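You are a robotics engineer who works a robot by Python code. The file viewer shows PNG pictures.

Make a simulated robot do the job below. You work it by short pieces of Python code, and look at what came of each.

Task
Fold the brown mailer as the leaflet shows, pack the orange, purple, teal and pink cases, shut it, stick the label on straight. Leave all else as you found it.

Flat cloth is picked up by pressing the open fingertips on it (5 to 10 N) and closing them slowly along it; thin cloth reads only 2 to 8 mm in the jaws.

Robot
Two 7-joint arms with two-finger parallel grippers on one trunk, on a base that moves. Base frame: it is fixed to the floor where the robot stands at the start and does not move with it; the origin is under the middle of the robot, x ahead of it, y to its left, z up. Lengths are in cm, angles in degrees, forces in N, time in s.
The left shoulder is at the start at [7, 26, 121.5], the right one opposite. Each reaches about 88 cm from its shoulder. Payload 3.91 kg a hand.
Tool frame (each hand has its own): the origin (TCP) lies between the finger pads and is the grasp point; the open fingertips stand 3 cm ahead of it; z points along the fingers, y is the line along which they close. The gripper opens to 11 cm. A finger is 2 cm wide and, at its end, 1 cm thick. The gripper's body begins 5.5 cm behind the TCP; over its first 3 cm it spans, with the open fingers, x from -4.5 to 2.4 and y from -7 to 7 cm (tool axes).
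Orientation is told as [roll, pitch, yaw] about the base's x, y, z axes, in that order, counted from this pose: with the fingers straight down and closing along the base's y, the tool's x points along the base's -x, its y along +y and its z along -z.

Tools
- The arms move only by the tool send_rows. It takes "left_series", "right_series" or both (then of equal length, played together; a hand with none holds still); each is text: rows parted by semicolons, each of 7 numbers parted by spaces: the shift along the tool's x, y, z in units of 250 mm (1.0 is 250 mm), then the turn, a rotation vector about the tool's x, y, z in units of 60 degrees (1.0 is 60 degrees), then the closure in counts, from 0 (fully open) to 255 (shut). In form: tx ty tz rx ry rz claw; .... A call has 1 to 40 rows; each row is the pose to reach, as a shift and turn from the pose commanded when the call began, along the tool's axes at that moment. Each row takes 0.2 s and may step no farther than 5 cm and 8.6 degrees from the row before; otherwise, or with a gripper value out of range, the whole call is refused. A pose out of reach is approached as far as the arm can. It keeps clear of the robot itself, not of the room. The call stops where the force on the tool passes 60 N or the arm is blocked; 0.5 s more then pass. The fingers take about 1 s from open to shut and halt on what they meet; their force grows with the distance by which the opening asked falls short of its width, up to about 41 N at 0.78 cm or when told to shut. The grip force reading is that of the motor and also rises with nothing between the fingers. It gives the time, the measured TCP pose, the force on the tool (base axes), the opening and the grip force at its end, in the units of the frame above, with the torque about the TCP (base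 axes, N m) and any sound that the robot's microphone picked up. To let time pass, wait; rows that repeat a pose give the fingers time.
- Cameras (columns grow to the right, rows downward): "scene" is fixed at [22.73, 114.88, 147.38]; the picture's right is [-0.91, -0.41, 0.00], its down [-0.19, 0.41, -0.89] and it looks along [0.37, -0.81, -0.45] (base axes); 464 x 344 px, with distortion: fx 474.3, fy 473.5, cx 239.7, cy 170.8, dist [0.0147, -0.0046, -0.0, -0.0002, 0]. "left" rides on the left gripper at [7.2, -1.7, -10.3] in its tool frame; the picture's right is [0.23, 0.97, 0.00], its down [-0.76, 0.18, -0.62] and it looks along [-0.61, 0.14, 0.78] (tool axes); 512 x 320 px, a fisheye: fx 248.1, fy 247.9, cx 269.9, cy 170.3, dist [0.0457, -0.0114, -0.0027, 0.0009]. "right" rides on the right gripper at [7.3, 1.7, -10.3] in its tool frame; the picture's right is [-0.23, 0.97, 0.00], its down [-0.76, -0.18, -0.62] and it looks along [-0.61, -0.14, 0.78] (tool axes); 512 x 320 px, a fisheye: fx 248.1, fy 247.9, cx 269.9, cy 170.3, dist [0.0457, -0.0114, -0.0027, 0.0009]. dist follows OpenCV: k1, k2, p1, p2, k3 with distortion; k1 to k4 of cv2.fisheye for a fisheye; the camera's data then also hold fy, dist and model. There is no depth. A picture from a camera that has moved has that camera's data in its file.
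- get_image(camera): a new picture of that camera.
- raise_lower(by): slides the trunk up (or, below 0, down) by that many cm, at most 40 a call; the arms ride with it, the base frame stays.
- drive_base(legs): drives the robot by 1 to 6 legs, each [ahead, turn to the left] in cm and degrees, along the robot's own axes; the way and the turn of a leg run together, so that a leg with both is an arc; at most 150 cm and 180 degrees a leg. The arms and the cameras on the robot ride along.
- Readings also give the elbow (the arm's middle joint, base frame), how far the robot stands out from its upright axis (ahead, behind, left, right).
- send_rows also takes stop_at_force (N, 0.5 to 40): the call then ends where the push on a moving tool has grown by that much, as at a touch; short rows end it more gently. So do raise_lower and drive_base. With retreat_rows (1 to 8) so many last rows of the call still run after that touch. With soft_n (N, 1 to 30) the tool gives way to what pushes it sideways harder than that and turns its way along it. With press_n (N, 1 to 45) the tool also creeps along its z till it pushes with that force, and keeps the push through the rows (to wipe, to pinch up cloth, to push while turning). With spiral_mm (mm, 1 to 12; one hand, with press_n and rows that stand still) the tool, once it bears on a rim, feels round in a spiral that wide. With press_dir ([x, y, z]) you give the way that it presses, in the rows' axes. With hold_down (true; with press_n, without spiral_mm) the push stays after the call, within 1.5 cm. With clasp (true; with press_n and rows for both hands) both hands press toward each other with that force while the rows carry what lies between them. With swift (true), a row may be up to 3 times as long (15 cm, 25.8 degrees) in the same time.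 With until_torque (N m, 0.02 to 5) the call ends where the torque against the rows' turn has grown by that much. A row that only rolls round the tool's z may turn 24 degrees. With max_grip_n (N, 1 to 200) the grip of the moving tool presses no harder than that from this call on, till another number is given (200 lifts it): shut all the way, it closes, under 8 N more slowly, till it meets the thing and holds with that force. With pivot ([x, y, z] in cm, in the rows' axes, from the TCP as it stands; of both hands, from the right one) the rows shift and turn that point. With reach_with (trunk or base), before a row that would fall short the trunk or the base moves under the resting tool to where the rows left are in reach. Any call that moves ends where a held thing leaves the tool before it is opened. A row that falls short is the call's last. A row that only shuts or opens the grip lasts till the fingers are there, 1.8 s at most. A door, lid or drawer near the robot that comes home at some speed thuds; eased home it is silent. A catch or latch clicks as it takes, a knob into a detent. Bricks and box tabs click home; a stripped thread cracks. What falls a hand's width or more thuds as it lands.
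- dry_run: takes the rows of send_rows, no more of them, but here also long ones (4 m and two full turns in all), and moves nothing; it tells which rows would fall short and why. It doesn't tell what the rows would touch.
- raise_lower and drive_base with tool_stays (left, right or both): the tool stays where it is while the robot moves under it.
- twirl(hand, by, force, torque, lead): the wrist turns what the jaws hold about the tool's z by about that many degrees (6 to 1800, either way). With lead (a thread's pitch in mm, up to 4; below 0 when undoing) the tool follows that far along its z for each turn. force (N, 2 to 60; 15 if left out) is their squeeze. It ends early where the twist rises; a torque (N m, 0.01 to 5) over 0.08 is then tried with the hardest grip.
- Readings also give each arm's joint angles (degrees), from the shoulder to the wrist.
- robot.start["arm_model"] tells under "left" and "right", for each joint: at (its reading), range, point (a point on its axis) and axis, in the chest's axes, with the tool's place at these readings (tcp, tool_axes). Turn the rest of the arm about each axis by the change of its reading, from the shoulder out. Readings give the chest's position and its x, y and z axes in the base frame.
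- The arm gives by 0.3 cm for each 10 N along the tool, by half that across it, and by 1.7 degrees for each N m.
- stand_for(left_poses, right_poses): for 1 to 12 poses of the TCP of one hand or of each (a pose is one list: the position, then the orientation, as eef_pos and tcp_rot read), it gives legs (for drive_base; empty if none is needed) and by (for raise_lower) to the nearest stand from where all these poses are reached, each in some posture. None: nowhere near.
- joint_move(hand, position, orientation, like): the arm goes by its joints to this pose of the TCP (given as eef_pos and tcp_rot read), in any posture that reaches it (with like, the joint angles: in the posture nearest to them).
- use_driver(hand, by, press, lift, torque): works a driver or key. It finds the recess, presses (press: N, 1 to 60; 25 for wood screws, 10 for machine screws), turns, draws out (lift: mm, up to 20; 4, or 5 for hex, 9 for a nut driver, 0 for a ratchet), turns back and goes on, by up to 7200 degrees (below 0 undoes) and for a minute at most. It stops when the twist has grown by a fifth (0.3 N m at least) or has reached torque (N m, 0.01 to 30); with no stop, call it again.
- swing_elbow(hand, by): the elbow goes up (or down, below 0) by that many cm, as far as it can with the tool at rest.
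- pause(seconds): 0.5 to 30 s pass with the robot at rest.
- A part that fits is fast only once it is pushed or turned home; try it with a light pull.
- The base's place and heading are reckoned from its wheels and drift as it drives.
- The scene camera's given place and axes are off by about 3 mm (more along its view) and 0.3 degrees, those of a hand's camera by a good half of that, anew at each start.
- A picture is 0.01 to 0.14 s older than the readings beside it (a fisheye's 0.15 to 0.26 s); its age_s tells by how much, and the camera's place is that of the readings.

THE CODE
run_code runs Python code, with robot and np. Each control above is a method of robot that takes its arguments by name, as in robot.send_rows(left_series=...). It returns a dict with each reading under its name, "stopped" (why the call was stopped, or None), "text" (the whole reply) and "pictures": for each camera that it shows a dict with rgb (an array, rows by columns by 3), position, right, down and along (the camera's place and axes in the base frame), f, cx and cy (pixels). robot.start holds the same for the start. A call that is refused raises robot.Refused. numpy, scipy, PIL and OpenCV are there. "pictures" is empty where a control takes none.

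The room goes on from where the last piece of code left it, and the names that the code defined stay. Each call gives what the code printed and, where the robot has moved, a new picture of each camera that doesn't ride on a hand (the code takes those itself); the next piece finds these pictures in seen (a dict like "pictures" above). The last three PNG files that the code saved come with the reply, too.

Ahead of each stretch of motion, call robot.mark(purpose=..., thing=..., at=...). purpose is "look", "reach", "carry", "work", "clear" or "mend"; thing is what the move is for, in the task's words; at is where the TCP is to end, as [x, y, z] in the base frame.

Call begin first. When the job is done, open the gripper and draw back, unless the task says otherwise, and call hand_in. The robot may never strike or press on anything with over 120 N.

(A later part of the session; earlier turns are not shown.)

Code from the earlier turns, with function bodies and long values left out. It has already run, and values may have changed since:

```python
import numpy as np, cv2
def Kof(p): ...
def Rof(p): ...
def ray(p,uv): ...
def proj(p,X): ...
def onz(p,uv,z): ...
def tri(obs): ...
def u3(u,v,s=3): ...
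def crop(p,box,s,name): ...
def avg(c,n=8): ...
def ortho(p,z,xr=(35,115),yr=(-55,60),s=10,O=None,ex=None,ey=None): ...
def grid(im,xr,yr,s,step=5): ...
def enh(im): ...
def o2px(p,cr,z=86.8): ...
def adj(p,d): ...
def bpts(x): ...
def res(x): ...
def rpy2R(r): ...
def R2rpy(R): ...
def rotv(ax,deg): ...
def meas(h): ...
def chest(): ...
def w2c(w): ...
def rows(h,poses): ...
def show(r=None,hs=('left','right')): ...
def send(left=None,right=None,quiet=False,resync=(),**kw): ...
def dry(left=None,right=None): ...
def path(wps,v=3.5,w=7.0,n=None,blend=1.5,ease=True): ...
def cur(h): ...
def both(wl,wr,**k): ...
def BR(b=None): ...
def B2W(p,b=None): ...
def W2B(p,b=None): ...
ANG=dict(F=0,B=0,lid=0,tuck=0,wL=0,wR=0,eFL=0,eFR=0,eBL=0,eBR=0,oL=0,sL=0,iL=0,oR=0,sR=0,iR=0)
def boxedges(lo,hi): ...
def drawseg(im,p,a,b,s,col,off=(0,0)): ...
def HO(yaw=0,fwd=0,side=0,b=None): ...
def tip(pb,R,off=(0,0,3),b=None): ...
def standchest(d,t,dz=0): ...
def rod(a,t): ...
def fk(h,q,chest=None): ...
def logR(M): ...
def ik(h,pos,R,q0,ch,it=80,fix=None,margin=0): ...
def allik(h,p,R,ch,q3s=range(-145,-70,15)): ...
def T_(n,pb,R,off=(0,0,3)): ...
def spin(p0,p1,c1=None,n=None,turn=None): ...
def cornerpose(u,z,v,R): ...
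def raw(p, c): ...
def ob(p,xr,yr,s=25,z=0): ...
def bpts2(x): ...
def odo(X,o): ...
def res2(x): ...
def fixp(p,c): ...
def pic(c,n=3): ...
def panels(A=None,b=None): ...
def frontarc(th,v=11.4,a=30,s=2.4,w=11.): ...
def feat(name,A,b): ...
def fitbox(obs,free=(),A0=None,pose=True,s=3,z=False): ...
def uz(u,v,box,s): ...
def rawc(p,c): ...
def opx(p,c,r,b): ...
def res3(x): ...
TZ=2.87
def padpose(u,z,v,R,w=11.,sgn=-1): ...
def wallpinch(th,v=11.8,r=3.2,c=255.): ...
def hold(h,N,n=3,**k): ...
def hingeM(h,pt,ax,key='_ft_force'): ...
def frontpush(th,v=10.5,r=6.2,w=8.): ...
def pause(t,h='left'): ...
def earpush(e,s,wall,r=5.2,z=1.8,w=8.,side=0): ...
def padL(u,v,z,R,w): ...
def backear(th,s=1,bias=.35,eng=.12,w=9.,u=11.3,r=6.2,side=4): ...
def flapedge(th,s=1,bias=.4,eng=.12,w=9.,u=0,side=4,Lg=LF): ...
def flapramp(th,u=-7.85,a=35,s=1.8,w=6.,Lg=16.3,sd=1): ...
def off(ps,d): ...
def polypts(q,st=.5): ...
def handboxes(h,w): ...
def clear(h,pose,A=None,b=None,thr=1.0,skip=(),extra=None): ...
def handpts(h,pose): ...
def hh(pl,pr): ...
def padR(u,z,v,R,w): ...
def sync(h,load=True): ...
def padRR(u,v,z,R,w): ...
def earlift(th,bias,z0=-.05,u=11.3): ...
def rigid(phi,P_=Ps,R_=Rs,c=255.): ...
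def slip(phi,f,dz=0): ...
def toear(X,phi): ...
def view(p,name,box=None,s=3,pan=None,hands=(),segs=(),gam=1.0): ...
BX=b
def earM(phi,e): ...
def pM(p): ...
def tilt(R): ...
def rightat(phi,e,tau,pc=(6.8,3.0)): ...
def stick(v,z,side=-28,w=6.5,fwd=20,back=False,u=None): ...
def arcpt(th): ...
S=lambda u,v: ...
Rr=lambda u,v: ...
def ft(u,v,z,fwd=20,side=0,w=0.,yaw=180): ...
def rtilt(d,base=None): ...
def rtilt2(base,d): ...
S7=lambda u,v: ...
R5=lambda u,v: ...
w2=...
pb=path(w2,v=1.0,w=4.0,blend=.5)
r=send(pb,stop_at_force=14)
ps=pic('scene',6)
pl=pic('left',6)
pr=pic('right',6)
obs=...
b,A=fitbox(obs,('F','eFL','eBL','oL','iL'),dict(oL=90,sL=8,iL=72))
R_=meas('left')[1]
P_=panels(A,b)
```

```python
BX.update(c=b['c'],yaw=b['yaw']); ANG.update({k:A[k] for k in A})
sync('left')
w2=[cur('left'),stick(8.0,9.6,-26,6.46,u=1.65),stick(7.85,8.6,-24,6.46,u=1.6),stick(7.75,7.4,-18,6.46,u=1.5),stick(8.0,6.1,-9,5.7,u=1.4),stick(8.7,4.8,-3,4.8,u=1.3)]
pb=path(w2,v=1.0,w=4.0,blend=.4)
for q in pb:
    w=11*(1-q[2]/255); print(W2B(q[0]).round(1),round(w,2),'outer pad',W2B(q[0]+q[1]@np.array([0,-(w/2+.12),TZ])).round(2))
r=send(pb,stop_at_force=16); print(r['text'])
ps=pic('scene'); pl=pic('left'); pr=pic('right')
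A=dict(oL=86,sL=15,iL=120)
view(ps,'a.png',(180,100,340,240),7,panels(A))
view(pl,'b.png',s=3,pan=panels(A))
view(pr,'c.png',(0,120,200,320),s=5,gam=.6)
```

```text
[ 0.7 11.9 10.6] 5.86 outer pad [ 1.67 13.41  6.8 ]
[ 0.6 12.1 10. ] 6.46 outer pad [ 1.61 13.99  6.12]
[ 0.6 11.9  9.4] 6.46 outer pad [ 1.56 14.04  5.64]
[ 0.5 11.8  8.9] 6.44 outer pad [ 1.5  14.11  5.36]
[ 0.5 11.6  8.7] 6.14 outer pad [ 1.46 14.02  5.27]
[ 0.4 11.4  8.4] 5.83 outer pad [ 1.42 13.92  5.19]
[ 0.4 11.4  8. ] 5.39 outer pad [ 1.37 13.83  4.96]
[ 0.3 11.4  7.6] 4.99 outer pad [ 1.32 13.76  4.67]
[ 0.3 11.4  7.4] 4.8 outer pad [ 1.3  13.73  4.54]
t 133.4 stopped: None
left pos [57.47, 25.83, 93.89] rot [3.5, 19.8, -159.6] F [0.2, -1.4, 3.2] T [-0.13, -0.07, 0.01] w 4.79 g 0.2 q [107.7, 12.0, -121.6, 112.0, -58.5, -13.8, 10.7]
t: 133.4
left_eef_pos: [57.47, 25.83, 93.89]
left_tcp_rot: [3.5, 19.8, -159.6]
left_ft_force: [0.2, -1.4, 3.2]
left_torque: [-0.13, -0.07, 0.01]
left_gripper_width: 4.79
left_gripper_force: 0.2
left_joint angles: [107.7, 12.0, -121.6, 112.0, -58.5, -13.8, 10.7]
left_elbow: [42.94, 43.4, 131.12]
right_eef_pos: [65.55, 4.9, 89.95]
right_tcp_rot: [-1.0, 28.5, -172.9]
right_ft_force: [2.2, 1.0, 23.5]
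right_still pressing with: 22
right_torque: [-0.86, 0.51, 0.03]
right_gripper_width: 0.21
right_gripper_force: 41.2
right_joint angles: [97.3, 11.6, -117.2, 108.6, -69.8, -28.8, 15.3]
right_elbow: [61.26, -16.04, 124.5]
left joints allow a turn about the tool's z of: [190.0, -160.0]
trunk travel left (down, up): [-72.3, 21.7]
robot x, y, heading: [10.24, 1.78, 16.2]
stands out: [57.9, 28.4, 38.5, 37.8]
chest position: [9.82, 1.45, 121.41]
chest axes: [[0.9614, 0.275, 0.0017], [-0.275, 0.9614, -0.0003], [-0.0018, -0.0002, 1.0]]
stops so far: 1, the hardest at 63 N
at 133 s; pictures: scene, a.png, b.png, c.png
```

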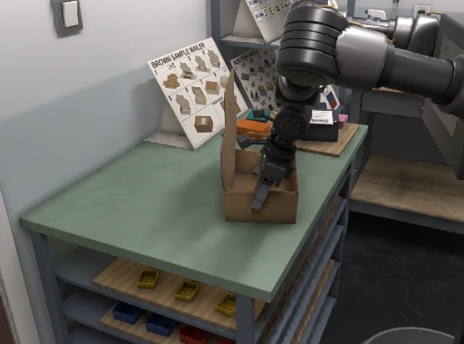

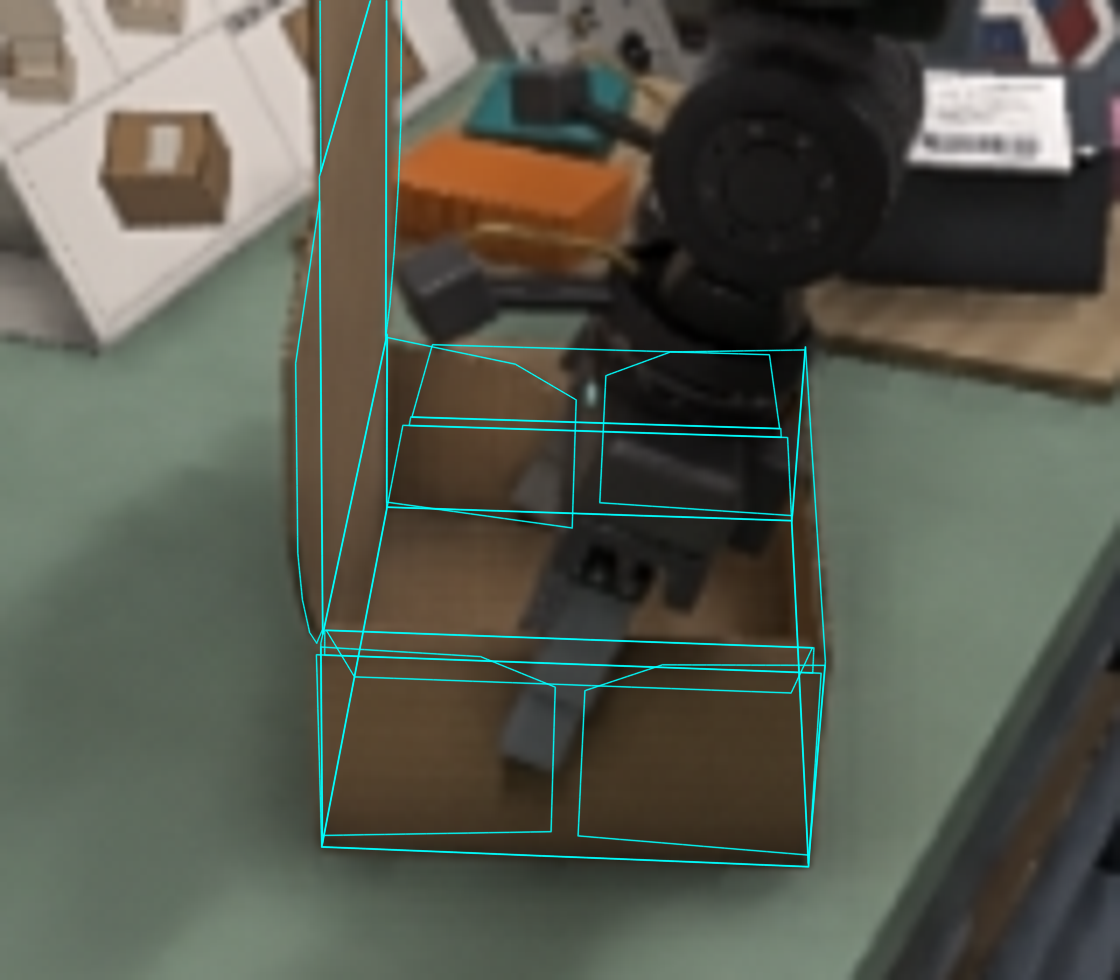

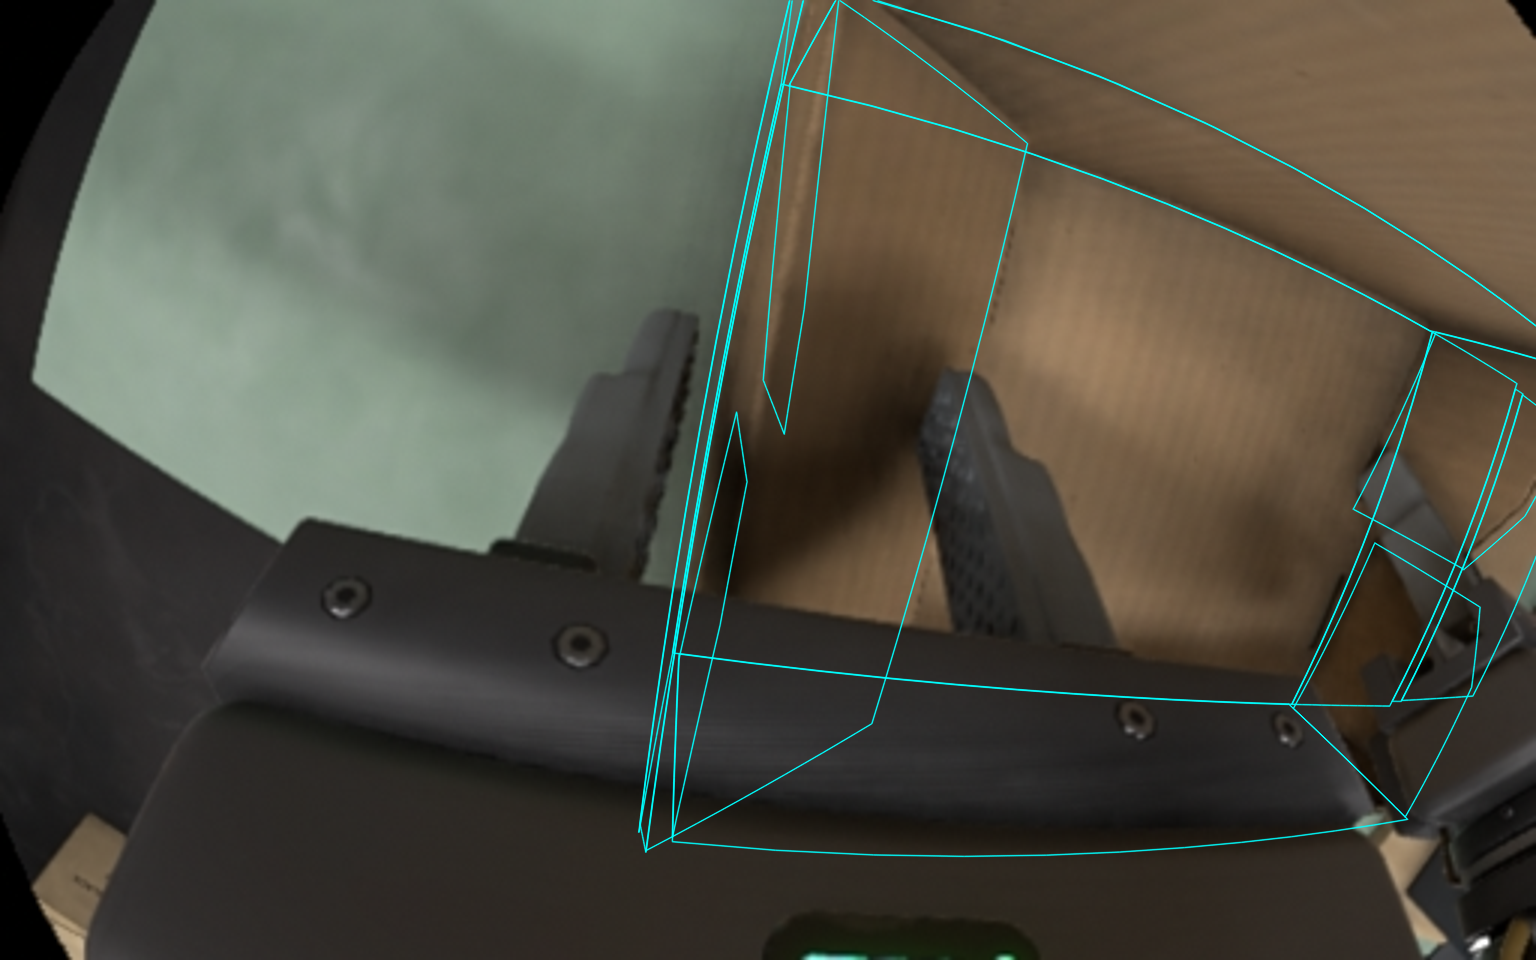

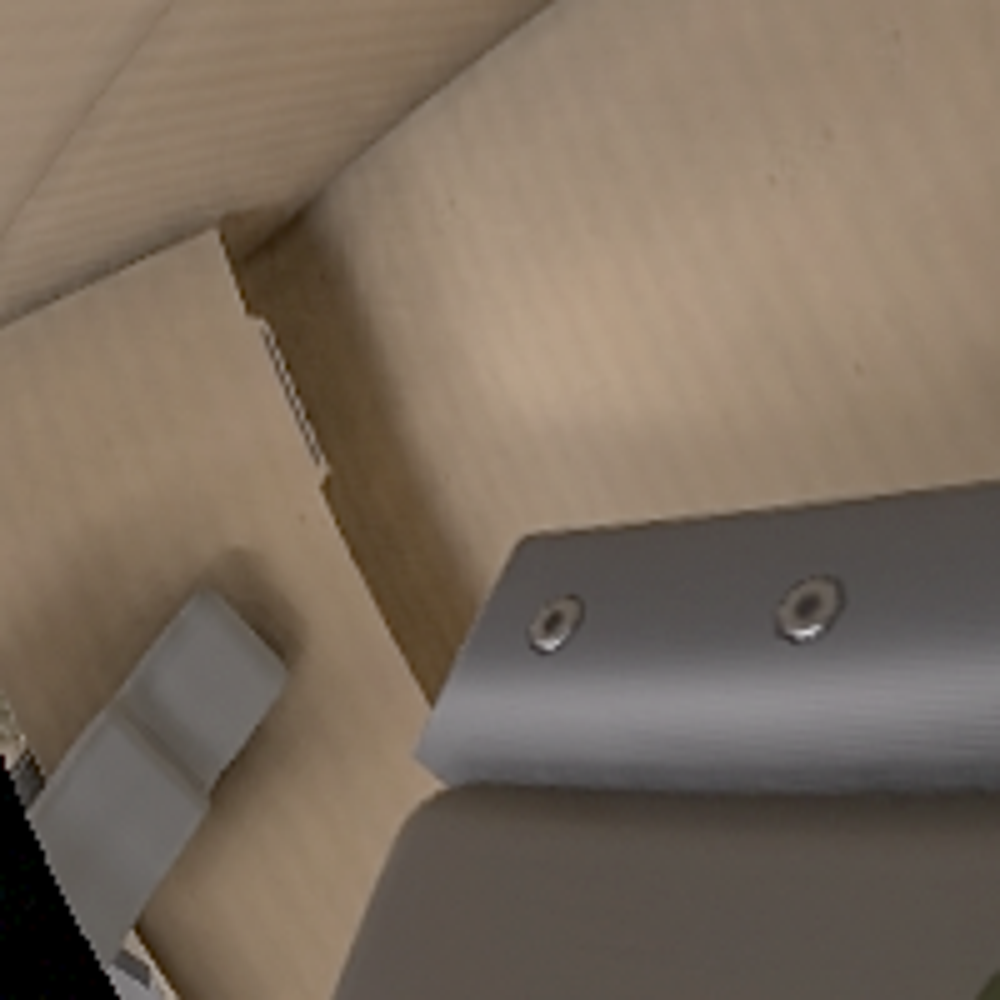

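```python
w2=[cur('left'),stick(9.6,3.8,0,3.6,u=1.2),stick(10.7,2.9,1.5,2.4,u=1.1),stick(11.75,2.3,2.5,1.25,u=1.0)]
pb=path(w2,v=.9,w=4.0,blend=.3,ease=False); pb+=[pb[-1]]*2
for q in pb:
    w=11*(1-q[2]/255); print(W2B(q[0]).round(1),round(w,2),'outer pad',W2B(q[0]+q[1]@np.array([0,-(w/2+.12),TZ])).round(2),clear('left',q,dict(oL=90,sL=30,iL=150),thr=.8,skip=('oL','iL','eBL','eFL')))
r=send(pb); print(r['text'])
ps=pic('scene'); pl=pic('left'); pr=pic('right')
A=dict(oL=90,sL=45,iL=133)
view(ps,'a.png',(180,100,340,240),7)
view(pl,'b.png',s=3)
view(pr,'c.png',(0,120,200,320),s=5,gam=.6,pan=panels(A))
```

```text
[ 0.2 11.5  6.5] 3.62 outer pad [ 1.2  13.46  3.82] ['fin-/sL:0.6']
[ 0.1 11.9  5.7] 2.55 outer pad [ 1.11 13.36  3.08] ['fin-/sL:0.4']
[ 0.  12.4  5. ] 1.25 outer pad [ 1.   13.24  2.36] ['fin+/sL:0.7', 'fin-/sL:0.1', 'rail/sL:0.7', 'bump/sL:0.7']
[ 0.  12.4  5. ] 1.25 outer pad [ 1.   13.24  2.36] ['fin+/sL:0.7', 'fin-/sL:0.1', 'rail/sL:0.7', 'bump/sL:0.7']
[ 0.  12.4  5. ] 1.25 outer pad [ 1.   13.24  2.36] ['fin+/sL:0.7', 'fin-/sL:0.1', 'rail/sL:0.7', 'bump/sL:0.7']
t 134.9 stopped: None
left pos [57.01, 26.45, 92.02] rot [-1.2, 20.0, -161.0] F [4.5, -5.3, 10.9] T [-0.38, -0.22, 0.01] w 1.43 g 7.7 q [106.6, 8.6, -124.4, 110.6, -60.2, -14.2, 12.2]
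t: 134.9
left_eef_pos: [57.01, 26.45, 92.02]
left_tcp_rot: [-1.2, 20.0, -161.0]
left_ft_force: [4.5, -5.3, 10.9]
left_mean force: [5.26, -4.56, 14.64]
left_torque: [-0.38, -0.22, 0.01]
left_gripper_width: 1.43
left_gripper_force: 7.7
left_joint angles: [106.6, 8.6, -124.4, 110.6, -60.2, -14.2, 12.2]
left_elbow: [44.07, 41.28, 130.54]
right_eef_pos: [65.56, 4.83, 90.09]
right_tcp_rot: [-1.2, 28.7, -172.8]
right_ft_force: [3.3, 2.6, 22.7]
right_mean force: [2.81, 1.96, 23.67]
right_still pressing with: 22
right_torque: [-0.78, 0.49, 0.15]
right_gripper_width: 0.21
right_gripper_force: 41.3
right_joint angles: [97.3, 11.7, -117.2, 108.6, -69.6, -29.1, 15.1]
right_elbow: [61.26, -16.04, 124.5]
left joints allow a turn about the tool's z of: [190.0, -160.0]
trunk travel left (down, up): [-72.3, 21.7]
robot x, y, heading: [10.24, 1.78, 16.1]
stands out: [57.6, 28.4, 36.5, 37.9]
chest position: [9.82, 1.33, 121.34]
chest axes: [[0.9615, 0.2748, 0.0021], [-0.2748, 0.9615, 0.0002], [-0.0019, -0.0008, 1.0]]
stops so far: 1, the hardest at 63 N
at 136 s; pictures: scene, a.png, b.png, c.png
```

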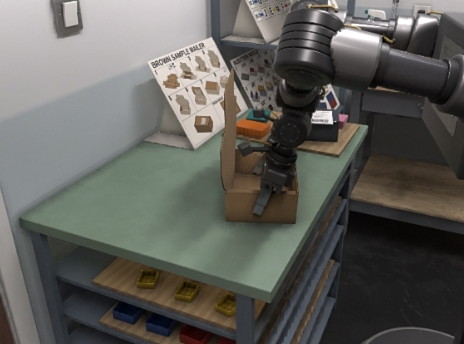

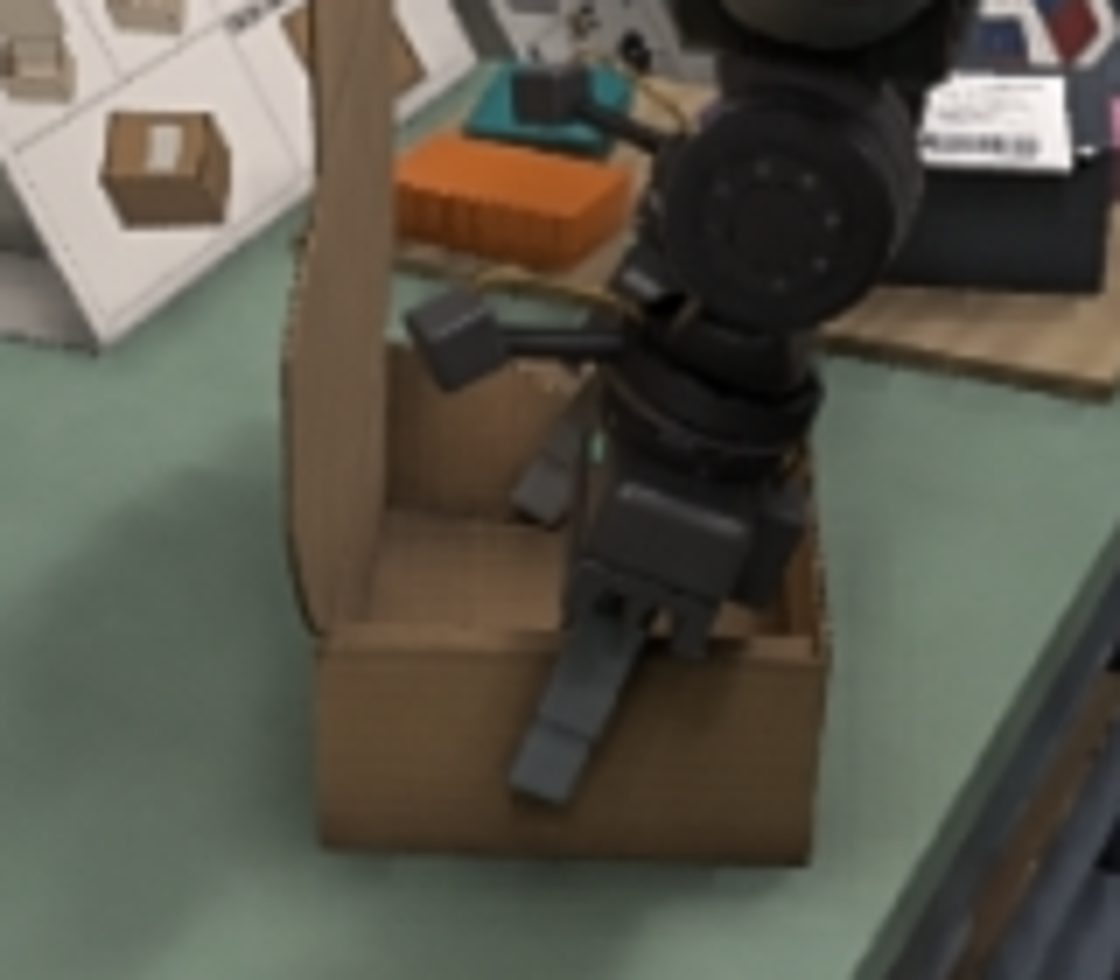

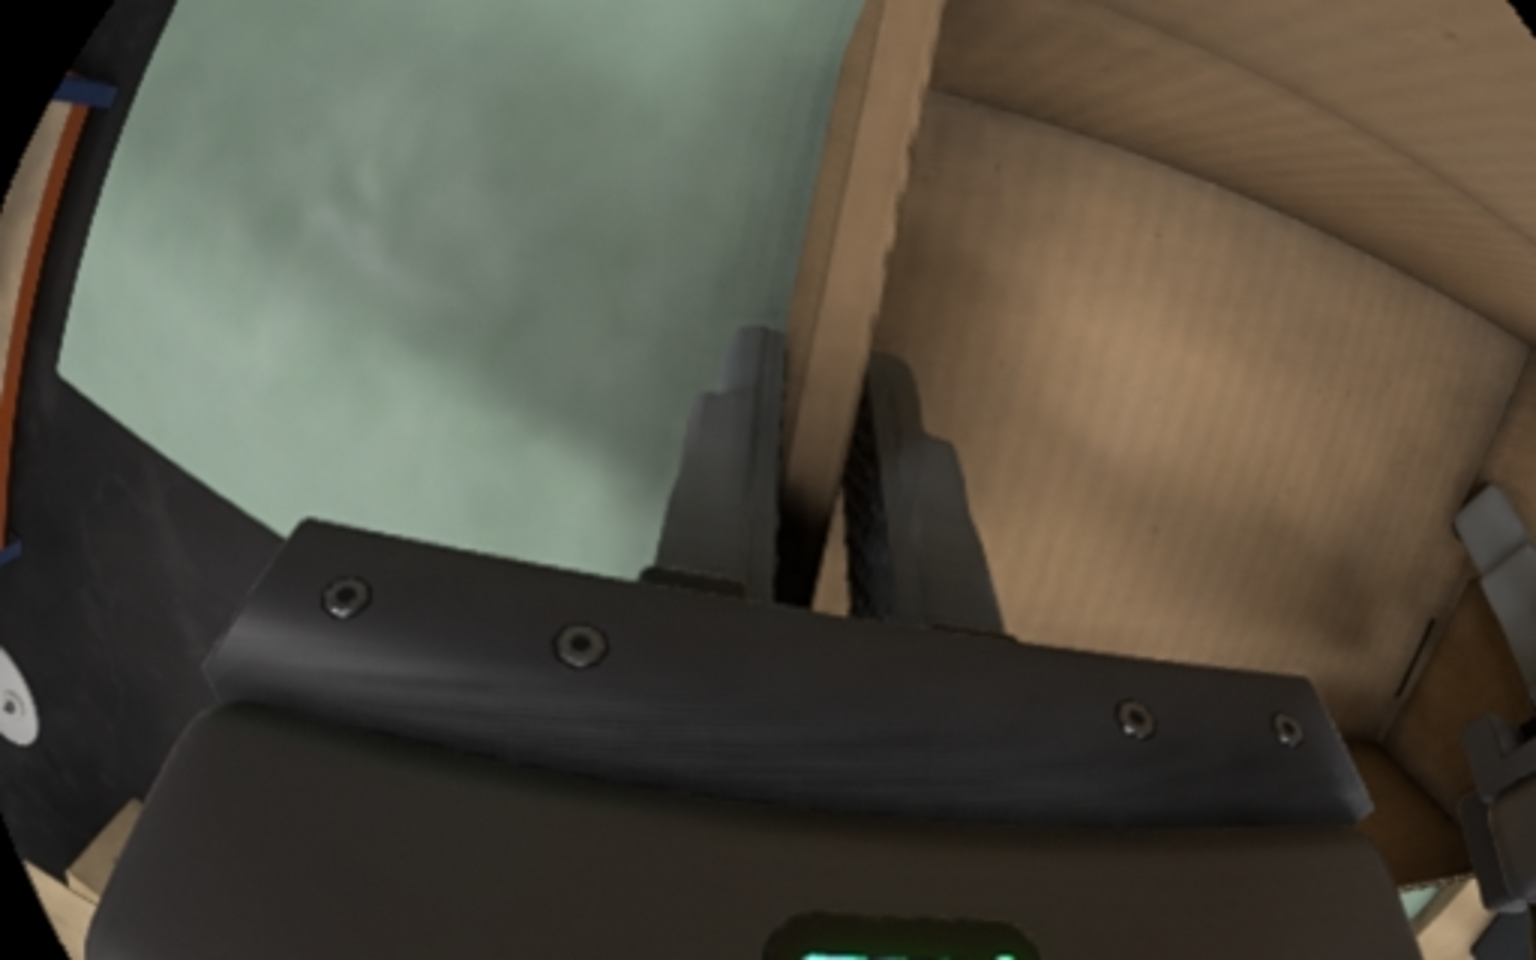

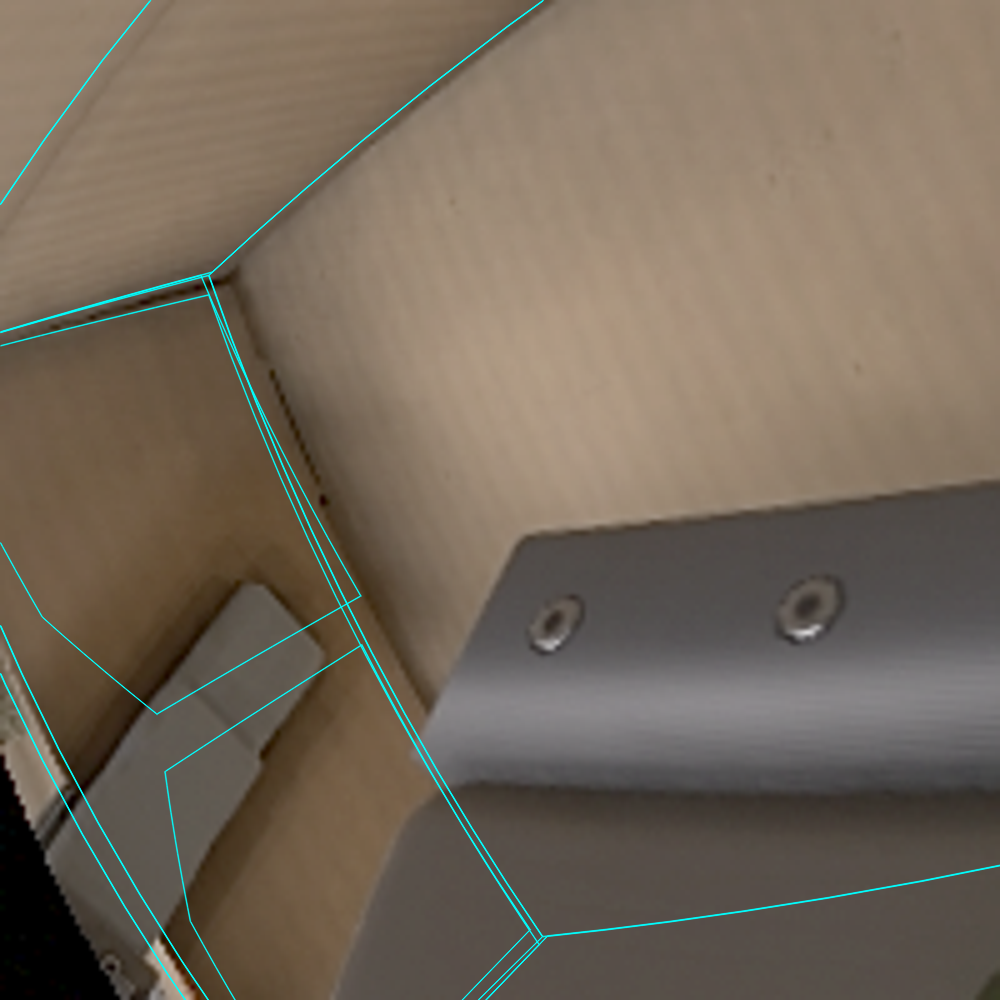

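```python
print(W2B(meas('left')[0]),W2B(cur('left')[0]),tilt(meas('left')[1]))
p,R,c=cur('left')
q=(p+BR()@np.array([0,0.0,.45]),R,255.)
r=send([q]*4,max_grip_n=25); print(r['text'])
pl=pic('left'); pr=pic('right',5)
view(pl,'b.png',s=3)
view(pr,'c.png',(0,150,120,300),s=8,gam=.6)
print(W2B(meas('left')[0]),tilt(meas('left')[1]),np.array(r['left_ft_force'])@BR())
```

```text
[-0.17 11.96  5.58] [ 0.02 12.38  5.03] (np.float64(20.007978731922048), np.float64(1.119803238913561))
t 136.9 stopped: None
left pos [56.93, 26.68, 92.03] rot [-1.3, 19.8, -160.9] F [0.5, -6.1, 0.1] T [-0.37, -0.43, 0.09] w 0.85 g 24.9 q [106.6, 9.0, -124.4, 110.8, -60.2, -14.2, 12.1]
t: 136.9
left_eef_pos: [56.93, 26.68, 92.03]
left_tcp_rot: [-1.3, 19.8, -160.9]
left_ft_force: [0.5, -6.1, 0.1]
left_mean force: [2.09, -5.7, 0.21]
left_torque: [-0.37, -0.43, 0.09]
left_gripper_width: 0.85
left_gripper_force: 24.9
left_joint angles: [106.6, 9.0, -124.4, 110.8, -60.2, -14.2, 12.1]
left_elbow: [43.67, 41.65, 130.44]
right_eef_pos: [65.55, 4.88, 90.11]
right_tcp_rot: [-1.6, 28.6, -173.0]
right_ft_force: [2.0, 1.8, 23.3]
right_mean force: [1.91, 1.39, 23.2]
right_still pressing with: 22
right_torque: [-0.61, 0.4, 0.14]
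right_gripper_width: 0.21
right_gripper_force: 40.6
right_joint angles: [97.2, 11.9, -117.1, 108.8, -69.4, -29.2, 15.1]
right_elbow: [61.18, -16.42, 124.81]
left joints allow a turn about the tool's z of: [190.0, -160.0]
trunk travel left (down, up): [-72.3, 21.7]
robot x, y, heading: [10.24, 1.78, 16.2]
stands out: [57.6, 28.4, 36.7, 38.0]
chest position: [9.84, 1.36, 121.34]
chest axes: [[0.9614, 0.2751, 0.0018], [-0.2751, 0.9614, 0.0], [-0.0017, -0.0005, 1.0]]
stops so far: 1, the hardest at 63 N
[-0.17 12.21  5.59] (np.float64(19.806780987595822), np.float64(1.2621826941385939)) [-1.56 -5.92  0.1 ]
at 137 s; pictures: scene, b.png, c.png
```

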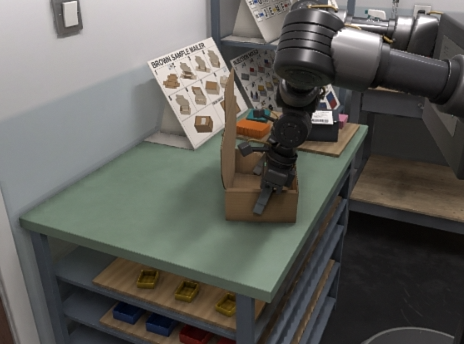

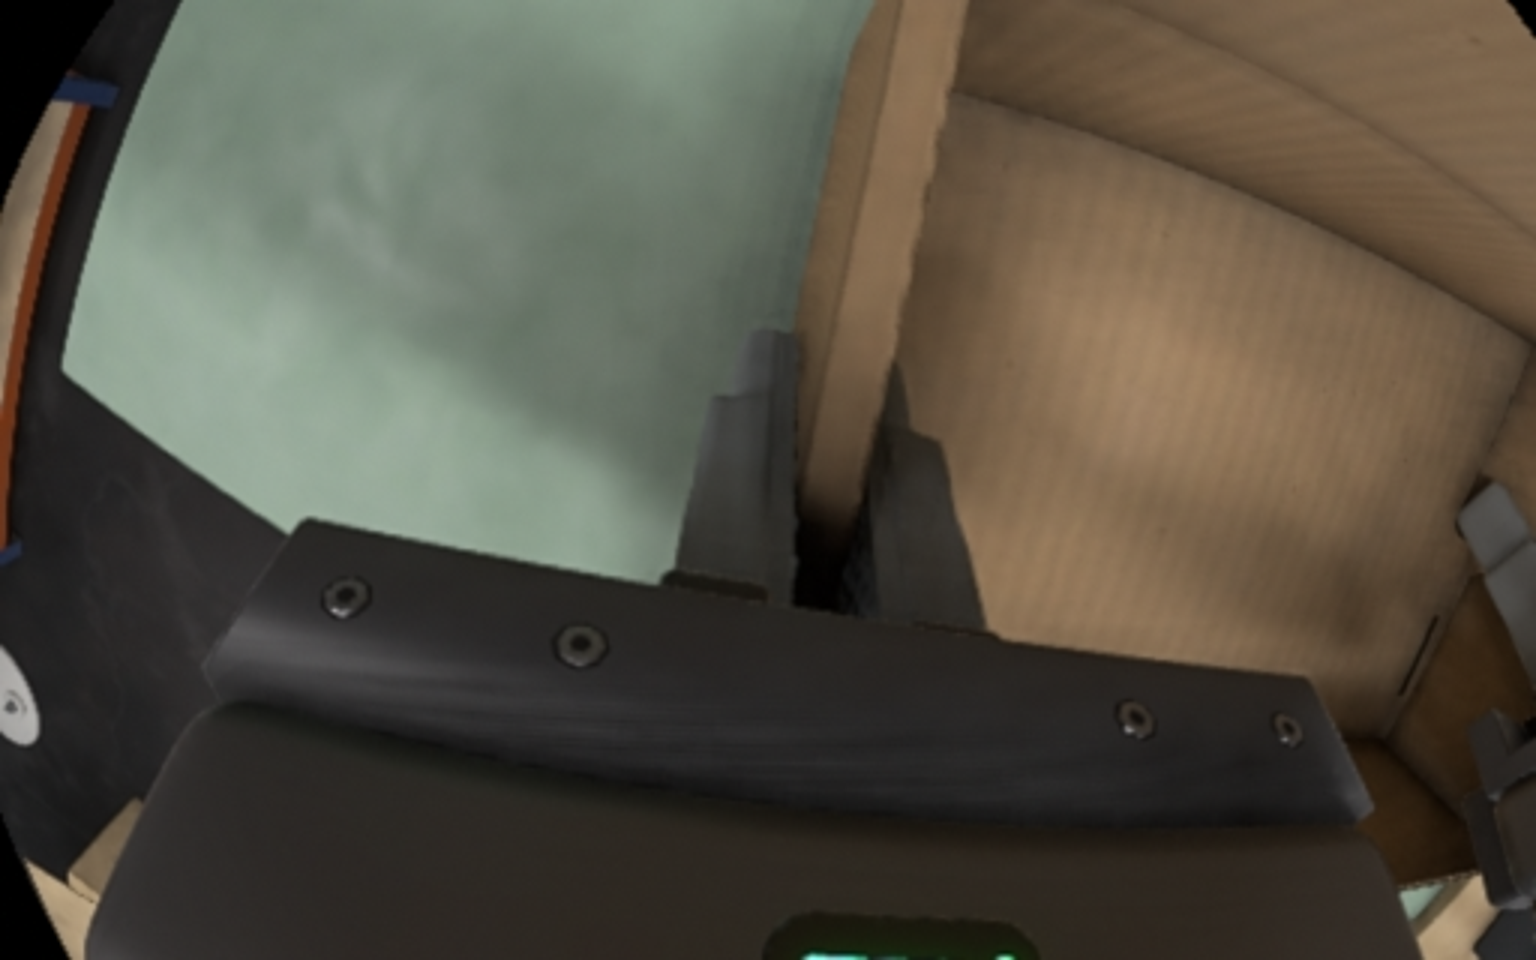

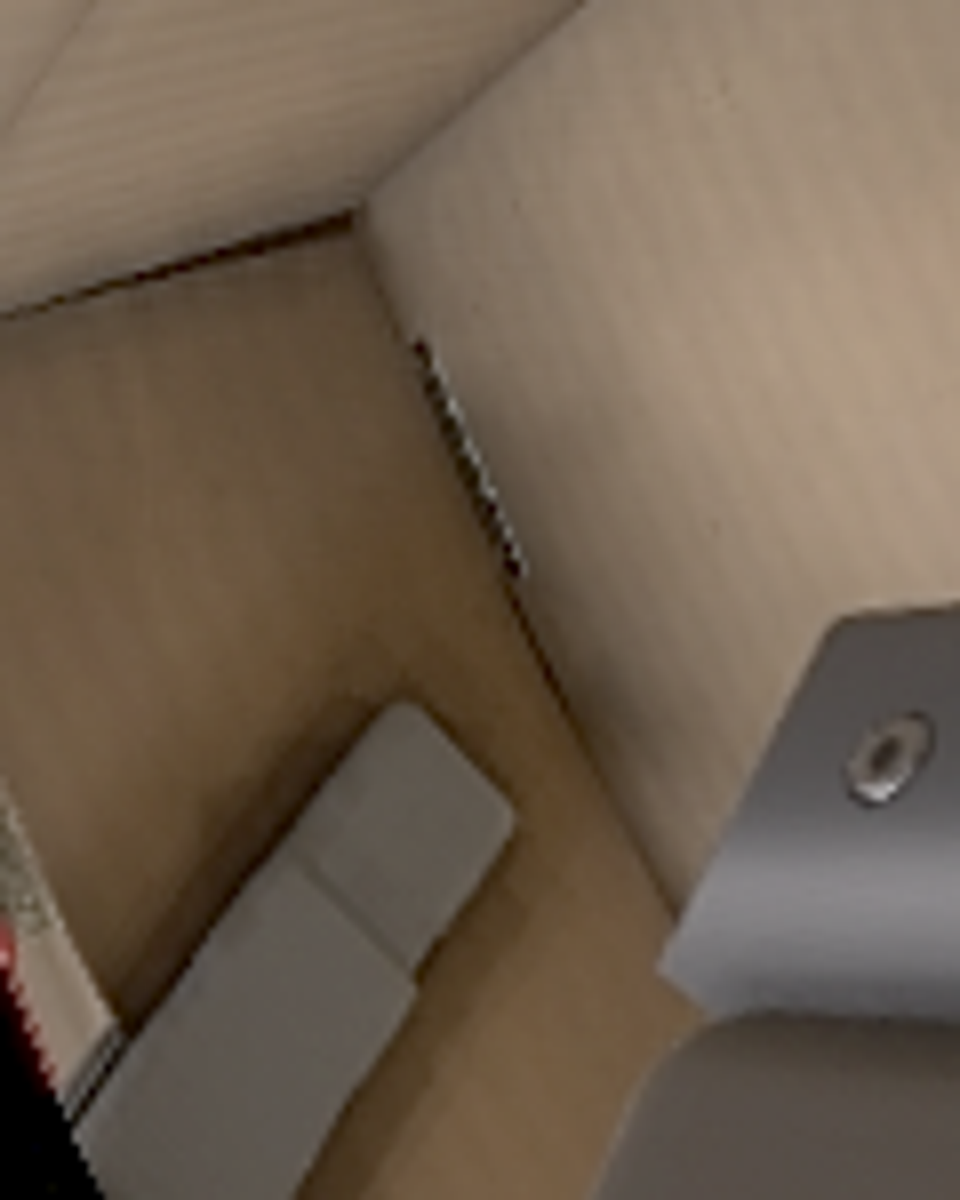

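```python
q=cur('left')
pd=(q[1].T@np.array([0,0,-1.])).round(3).tolist()
robot.mark(purpose='work',thing='left inner wall tabs of the brown mailer',at=(q[0]+[0,0,-1.8]).round(1).tolist())
r=send([q]*6,max_grip_n=11,press_n=36,press_dir=pd,resync=('left',)); print(r['text'])
pl=pic('left'); pr=pic('right',5); ps=pic('scene')
view(ps,'a.png',(180,100,340,240),7)
view(pl,'b.png',s=3)
view(pr,'c.png',(0,150,120,300),s=8,gam=.6)
print(W2B(meas('left')[0]),tilt(meas('left')[1]),np.array(r['left_ft_force'])@BR())
```

```text
t 138.6 stopped: None
left pos [57.01, 26.68, 91.59] rot [-0.8, 20.1, -160.7] F [0.5, 0.6, 31.9] T [-0.64, -0.27, 0.07] w 0.86 g 26.1 q [105.6, 9.3, -124.5, 110.4, -59.8, -15.3, 11.6]
t: 138.6
left_eef_pos: [57.01, 26.68, 91.59]
left_tcp_rot: [-0.8, 20.1, -160.7]
left_ft_force: [0.5, 0.6, 31.9]
left_mean force: [0.79, 0.07, 25.14]
left_torque: [-0.64, -0.27, 0.07]
left_gripper_width: 0.86
left_gripper_force: 26.1
left_joint angles: [105.6, 9.3, -124.5, 110.4, -59.8, -15.3, 11.6]
left_elbow: [44.03, 41.84, 129.88]
right_eef_pos: [65.53, 4.97, 89.88]
right_tcp_rot: [-1.1, 28.8, -172.8]
right_ft_force: [6.4, 2.8, 25.2]
right_mean force: [5.4, 2.25, 22.19]
right_still pressing with: 22
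right_torque: [-0.83, 0.53, 0.16]
right_gripper_width: 0.21
right_gripper_force: 41.0
right_joint angles: [97.1, 11.6, -117.3, 108.2, -69.5, -29.2, 14.9]
right_elbow: [61.42, -16.06, 124.69]
left joints allow a turn about the tool's z of: [190.0, -160.0]
trunk travel left (down, up): [-72.3, 21.7]
robot x, y, heading: [10.24, 1.78, 16.2]
stands out: [57.5, 28.4, 36.9, 37.8]
chest position: [9.53, 1.44, 121.41]
chest axes: [[0.9614, 0.275, 0.004], [-0.275, 0.9614, -0.0004], [-0.0039, -0.0007, 1.0]]
stops so far: 1, the hardest at 63 N
[-0.09 12.18  5.15] (np.float64(20.10168130140624), np.float64(0.8035957780223514)) [ 0.67  0.4  31.9 ]
at 139 s; pictures: scene, a.png, b.png, c.png
```

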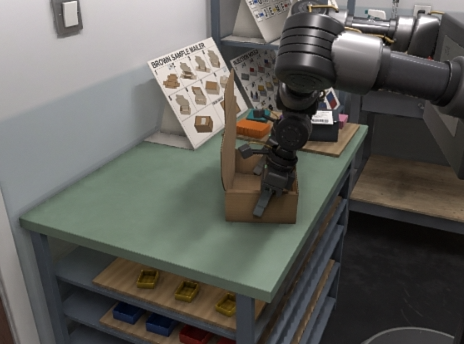

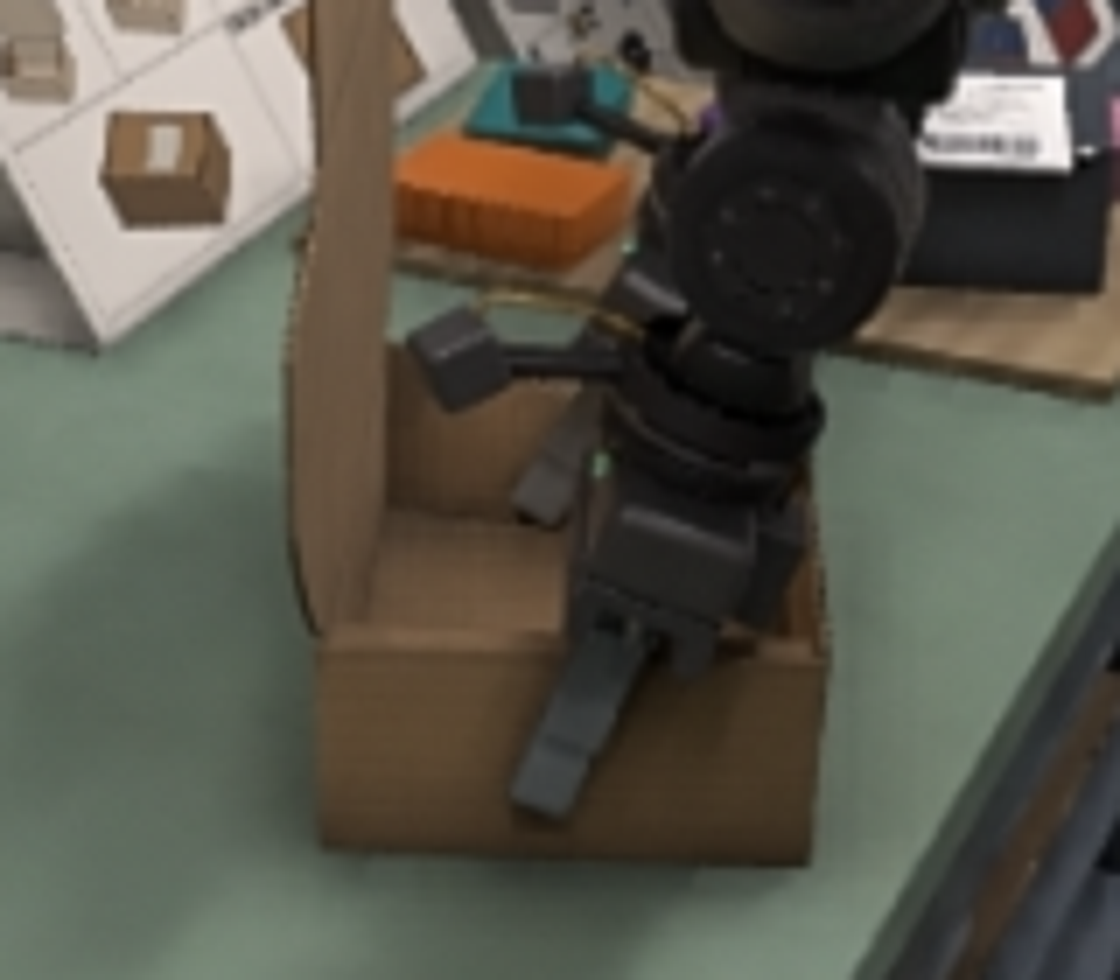

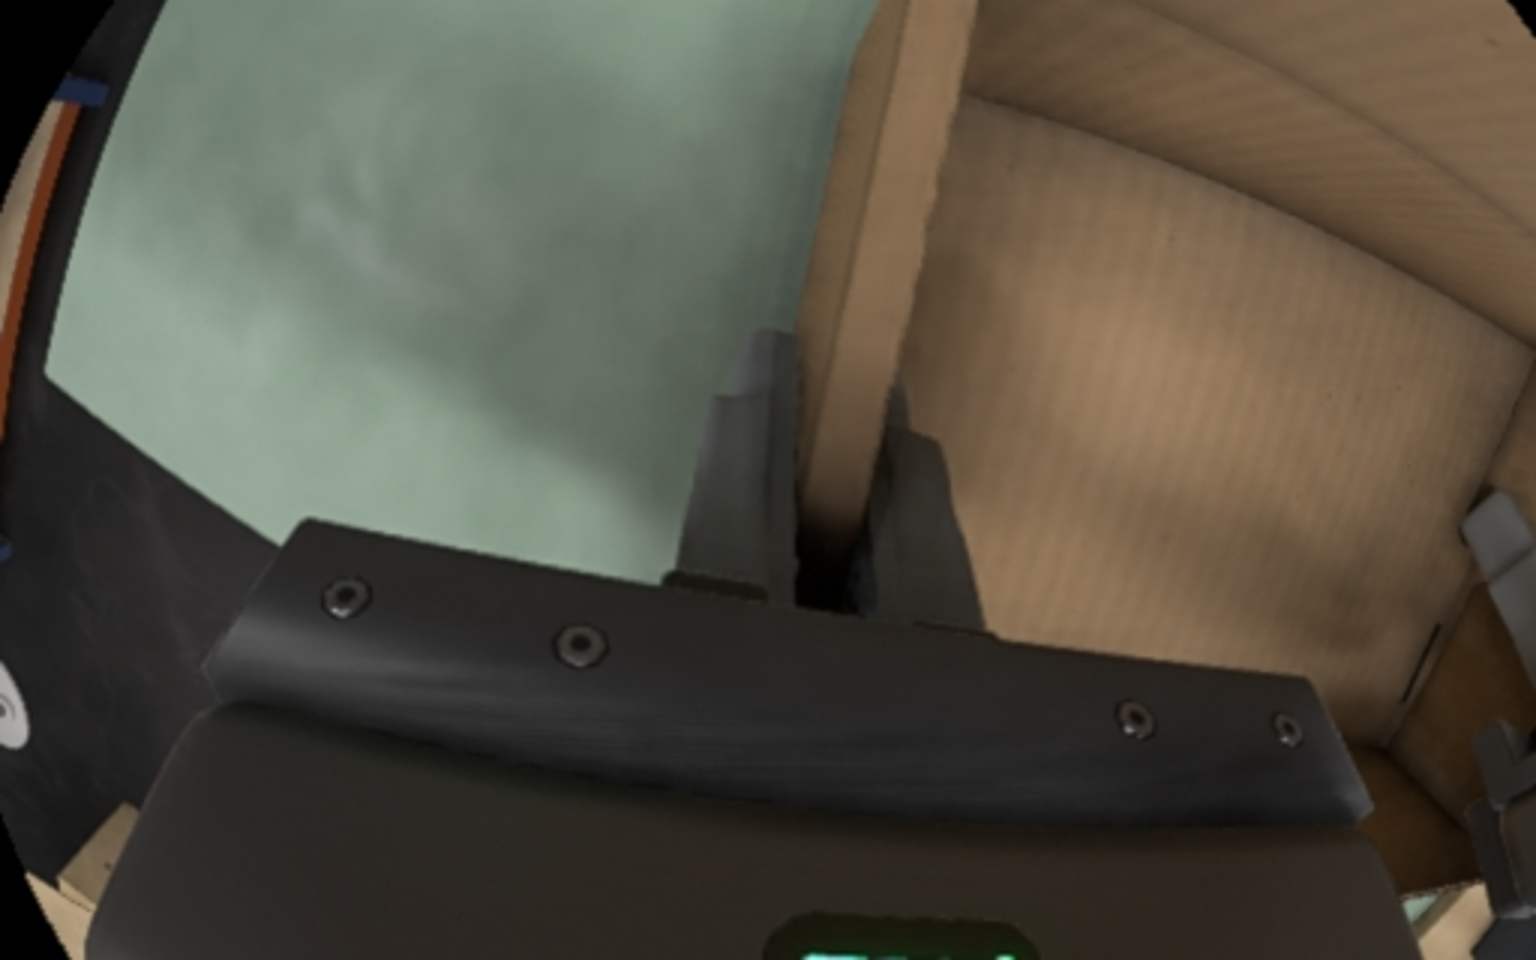

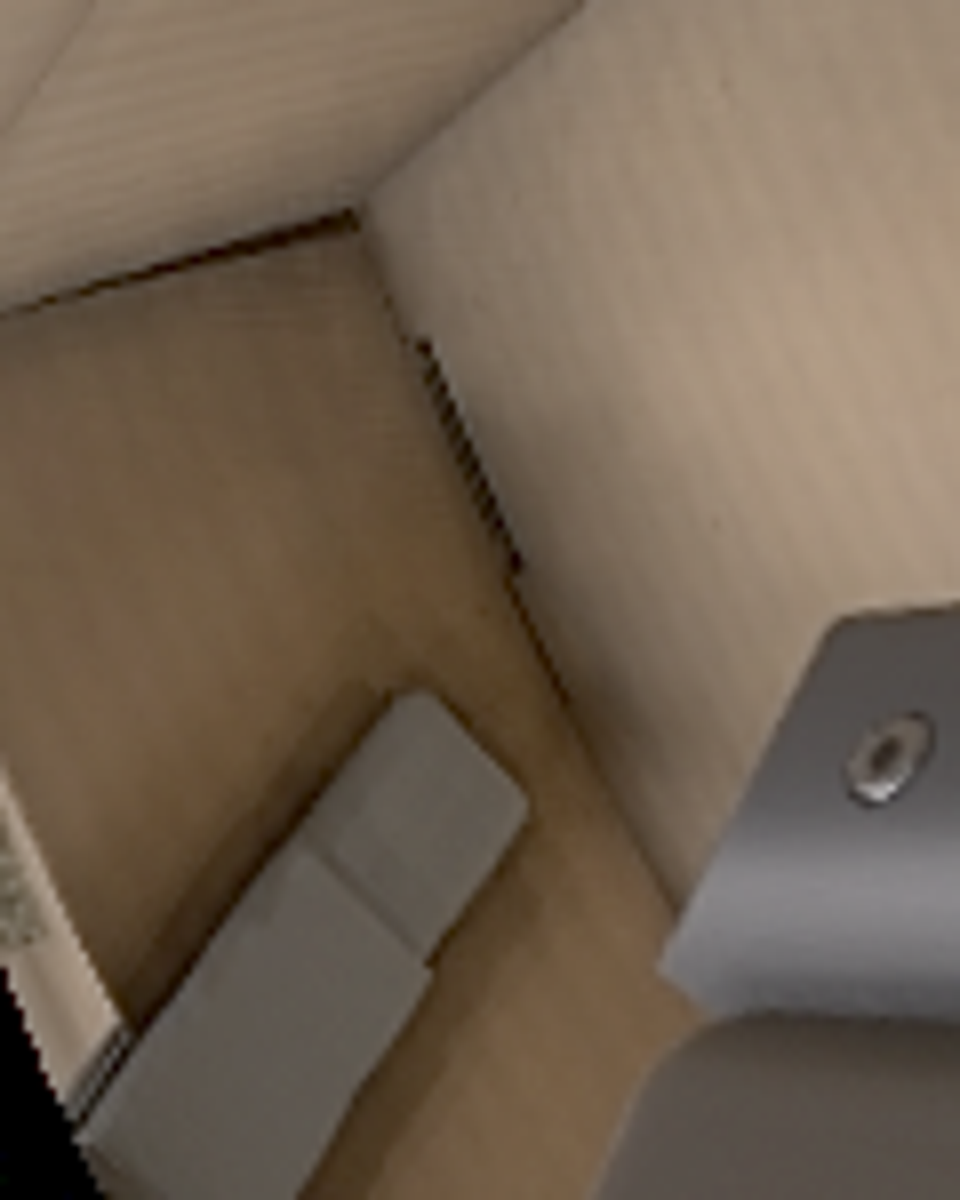

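```python
p,R,c=cur('left')
q=(p,R,w2c(1.05))
pd=(q[1].T@np.array([0,0,-1.])).round(3).tolist()
r=send([q]*7,press_n=30,press_dir=pd,resync=('left',)); print(r['text'])
pl=pic('left'); pr=pic('right',5); ps=pic('scene')
view(ps,'a.png',(180,100,340,240),7)
view(pl,'b.png',s=3)
view(pr,'c.png',(0,150,120,300),s=8,gam=.6)
print(W2B(meas('left')[0]),tilt(meas('left')[1]),np.array(r['left_ft_force'])@BR(),np.array(r['left_torque'])@BR())
```

```text
t 140.3 stopped: None
left pos [56.71, 26.67, 89.84] rot [-1.6, 17.7, -161.7] F [-1.0, -0.7, 27.7] T [-0.67, 1.3, -0.13] w 1.15 g 1.4 q [103.7, 9.0, -125.0, 108.2, -59.2, -13.8, 9.0]
t: 140.3
left_eef_pos: [56.71, 26.67, 89.84]
left_tcp_rot: [-1.6, 17.7, -161.7]
left_ft_force: [-1.0, -0.7, 27.7]
left_mean force: [0.18, -0.86, 18.81]
left_torque: [-0.67, 1.3, -0.13]
left_gripper_width: 1.15
left_gripper_force: 1.4
left_joint angles: [103.7, 9.0, -125.0, 108.2, -59.2, -13.8, 9.0]
left_elbow: [44.44, 42.0, 128.37]
right_eef_pos: [65.53, 4.96, 89.88]
right_tcp_rot: [-1.1, 28.9, -172.7]
right_ft_force: [5.3, 3.5, 20.5]
right_mean force: [4.03, 2.72, 22.39]
right_still pressing with: 22
right_torque: [-0.83, 0.48, 0.16]
right_gripper_width: 0.21
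right_gripper_force: 40.8
right_joint angles: [97.1, 11.6, -117.3, 108.4, -69.5, -29.3, 15.0]
right_elbow: [61.42, -16.06, 124.69]
left joints allow a turn about the tool's z of: [190.0, -160.0]
trunk travel left (down, up): [-72.3, 21.7]
robot x, y, heading: [10.24, 1.78, 16.2]
stands out: [58.0, 28.4, 36.6, 37.8]
chest position: [9.58, 1.43, 121.41]
chest axes: [[0.9614, 0.2752, 0.0036], [-0.2752, 0.9614, -0.0002], [-0.0035, -0.0008, 1.0]]
stops so far: 1, the hardest at 63 N
[-0.38 12.27  3.4 ] (np.float64(17.72687709935359), np.float64(1.3181515426148347)) [-1.18 -0.33 27.7 ] [-0.2   1.45 -0.13]
at 141 s; pictures: scene, a.png, b.png, c.png
```

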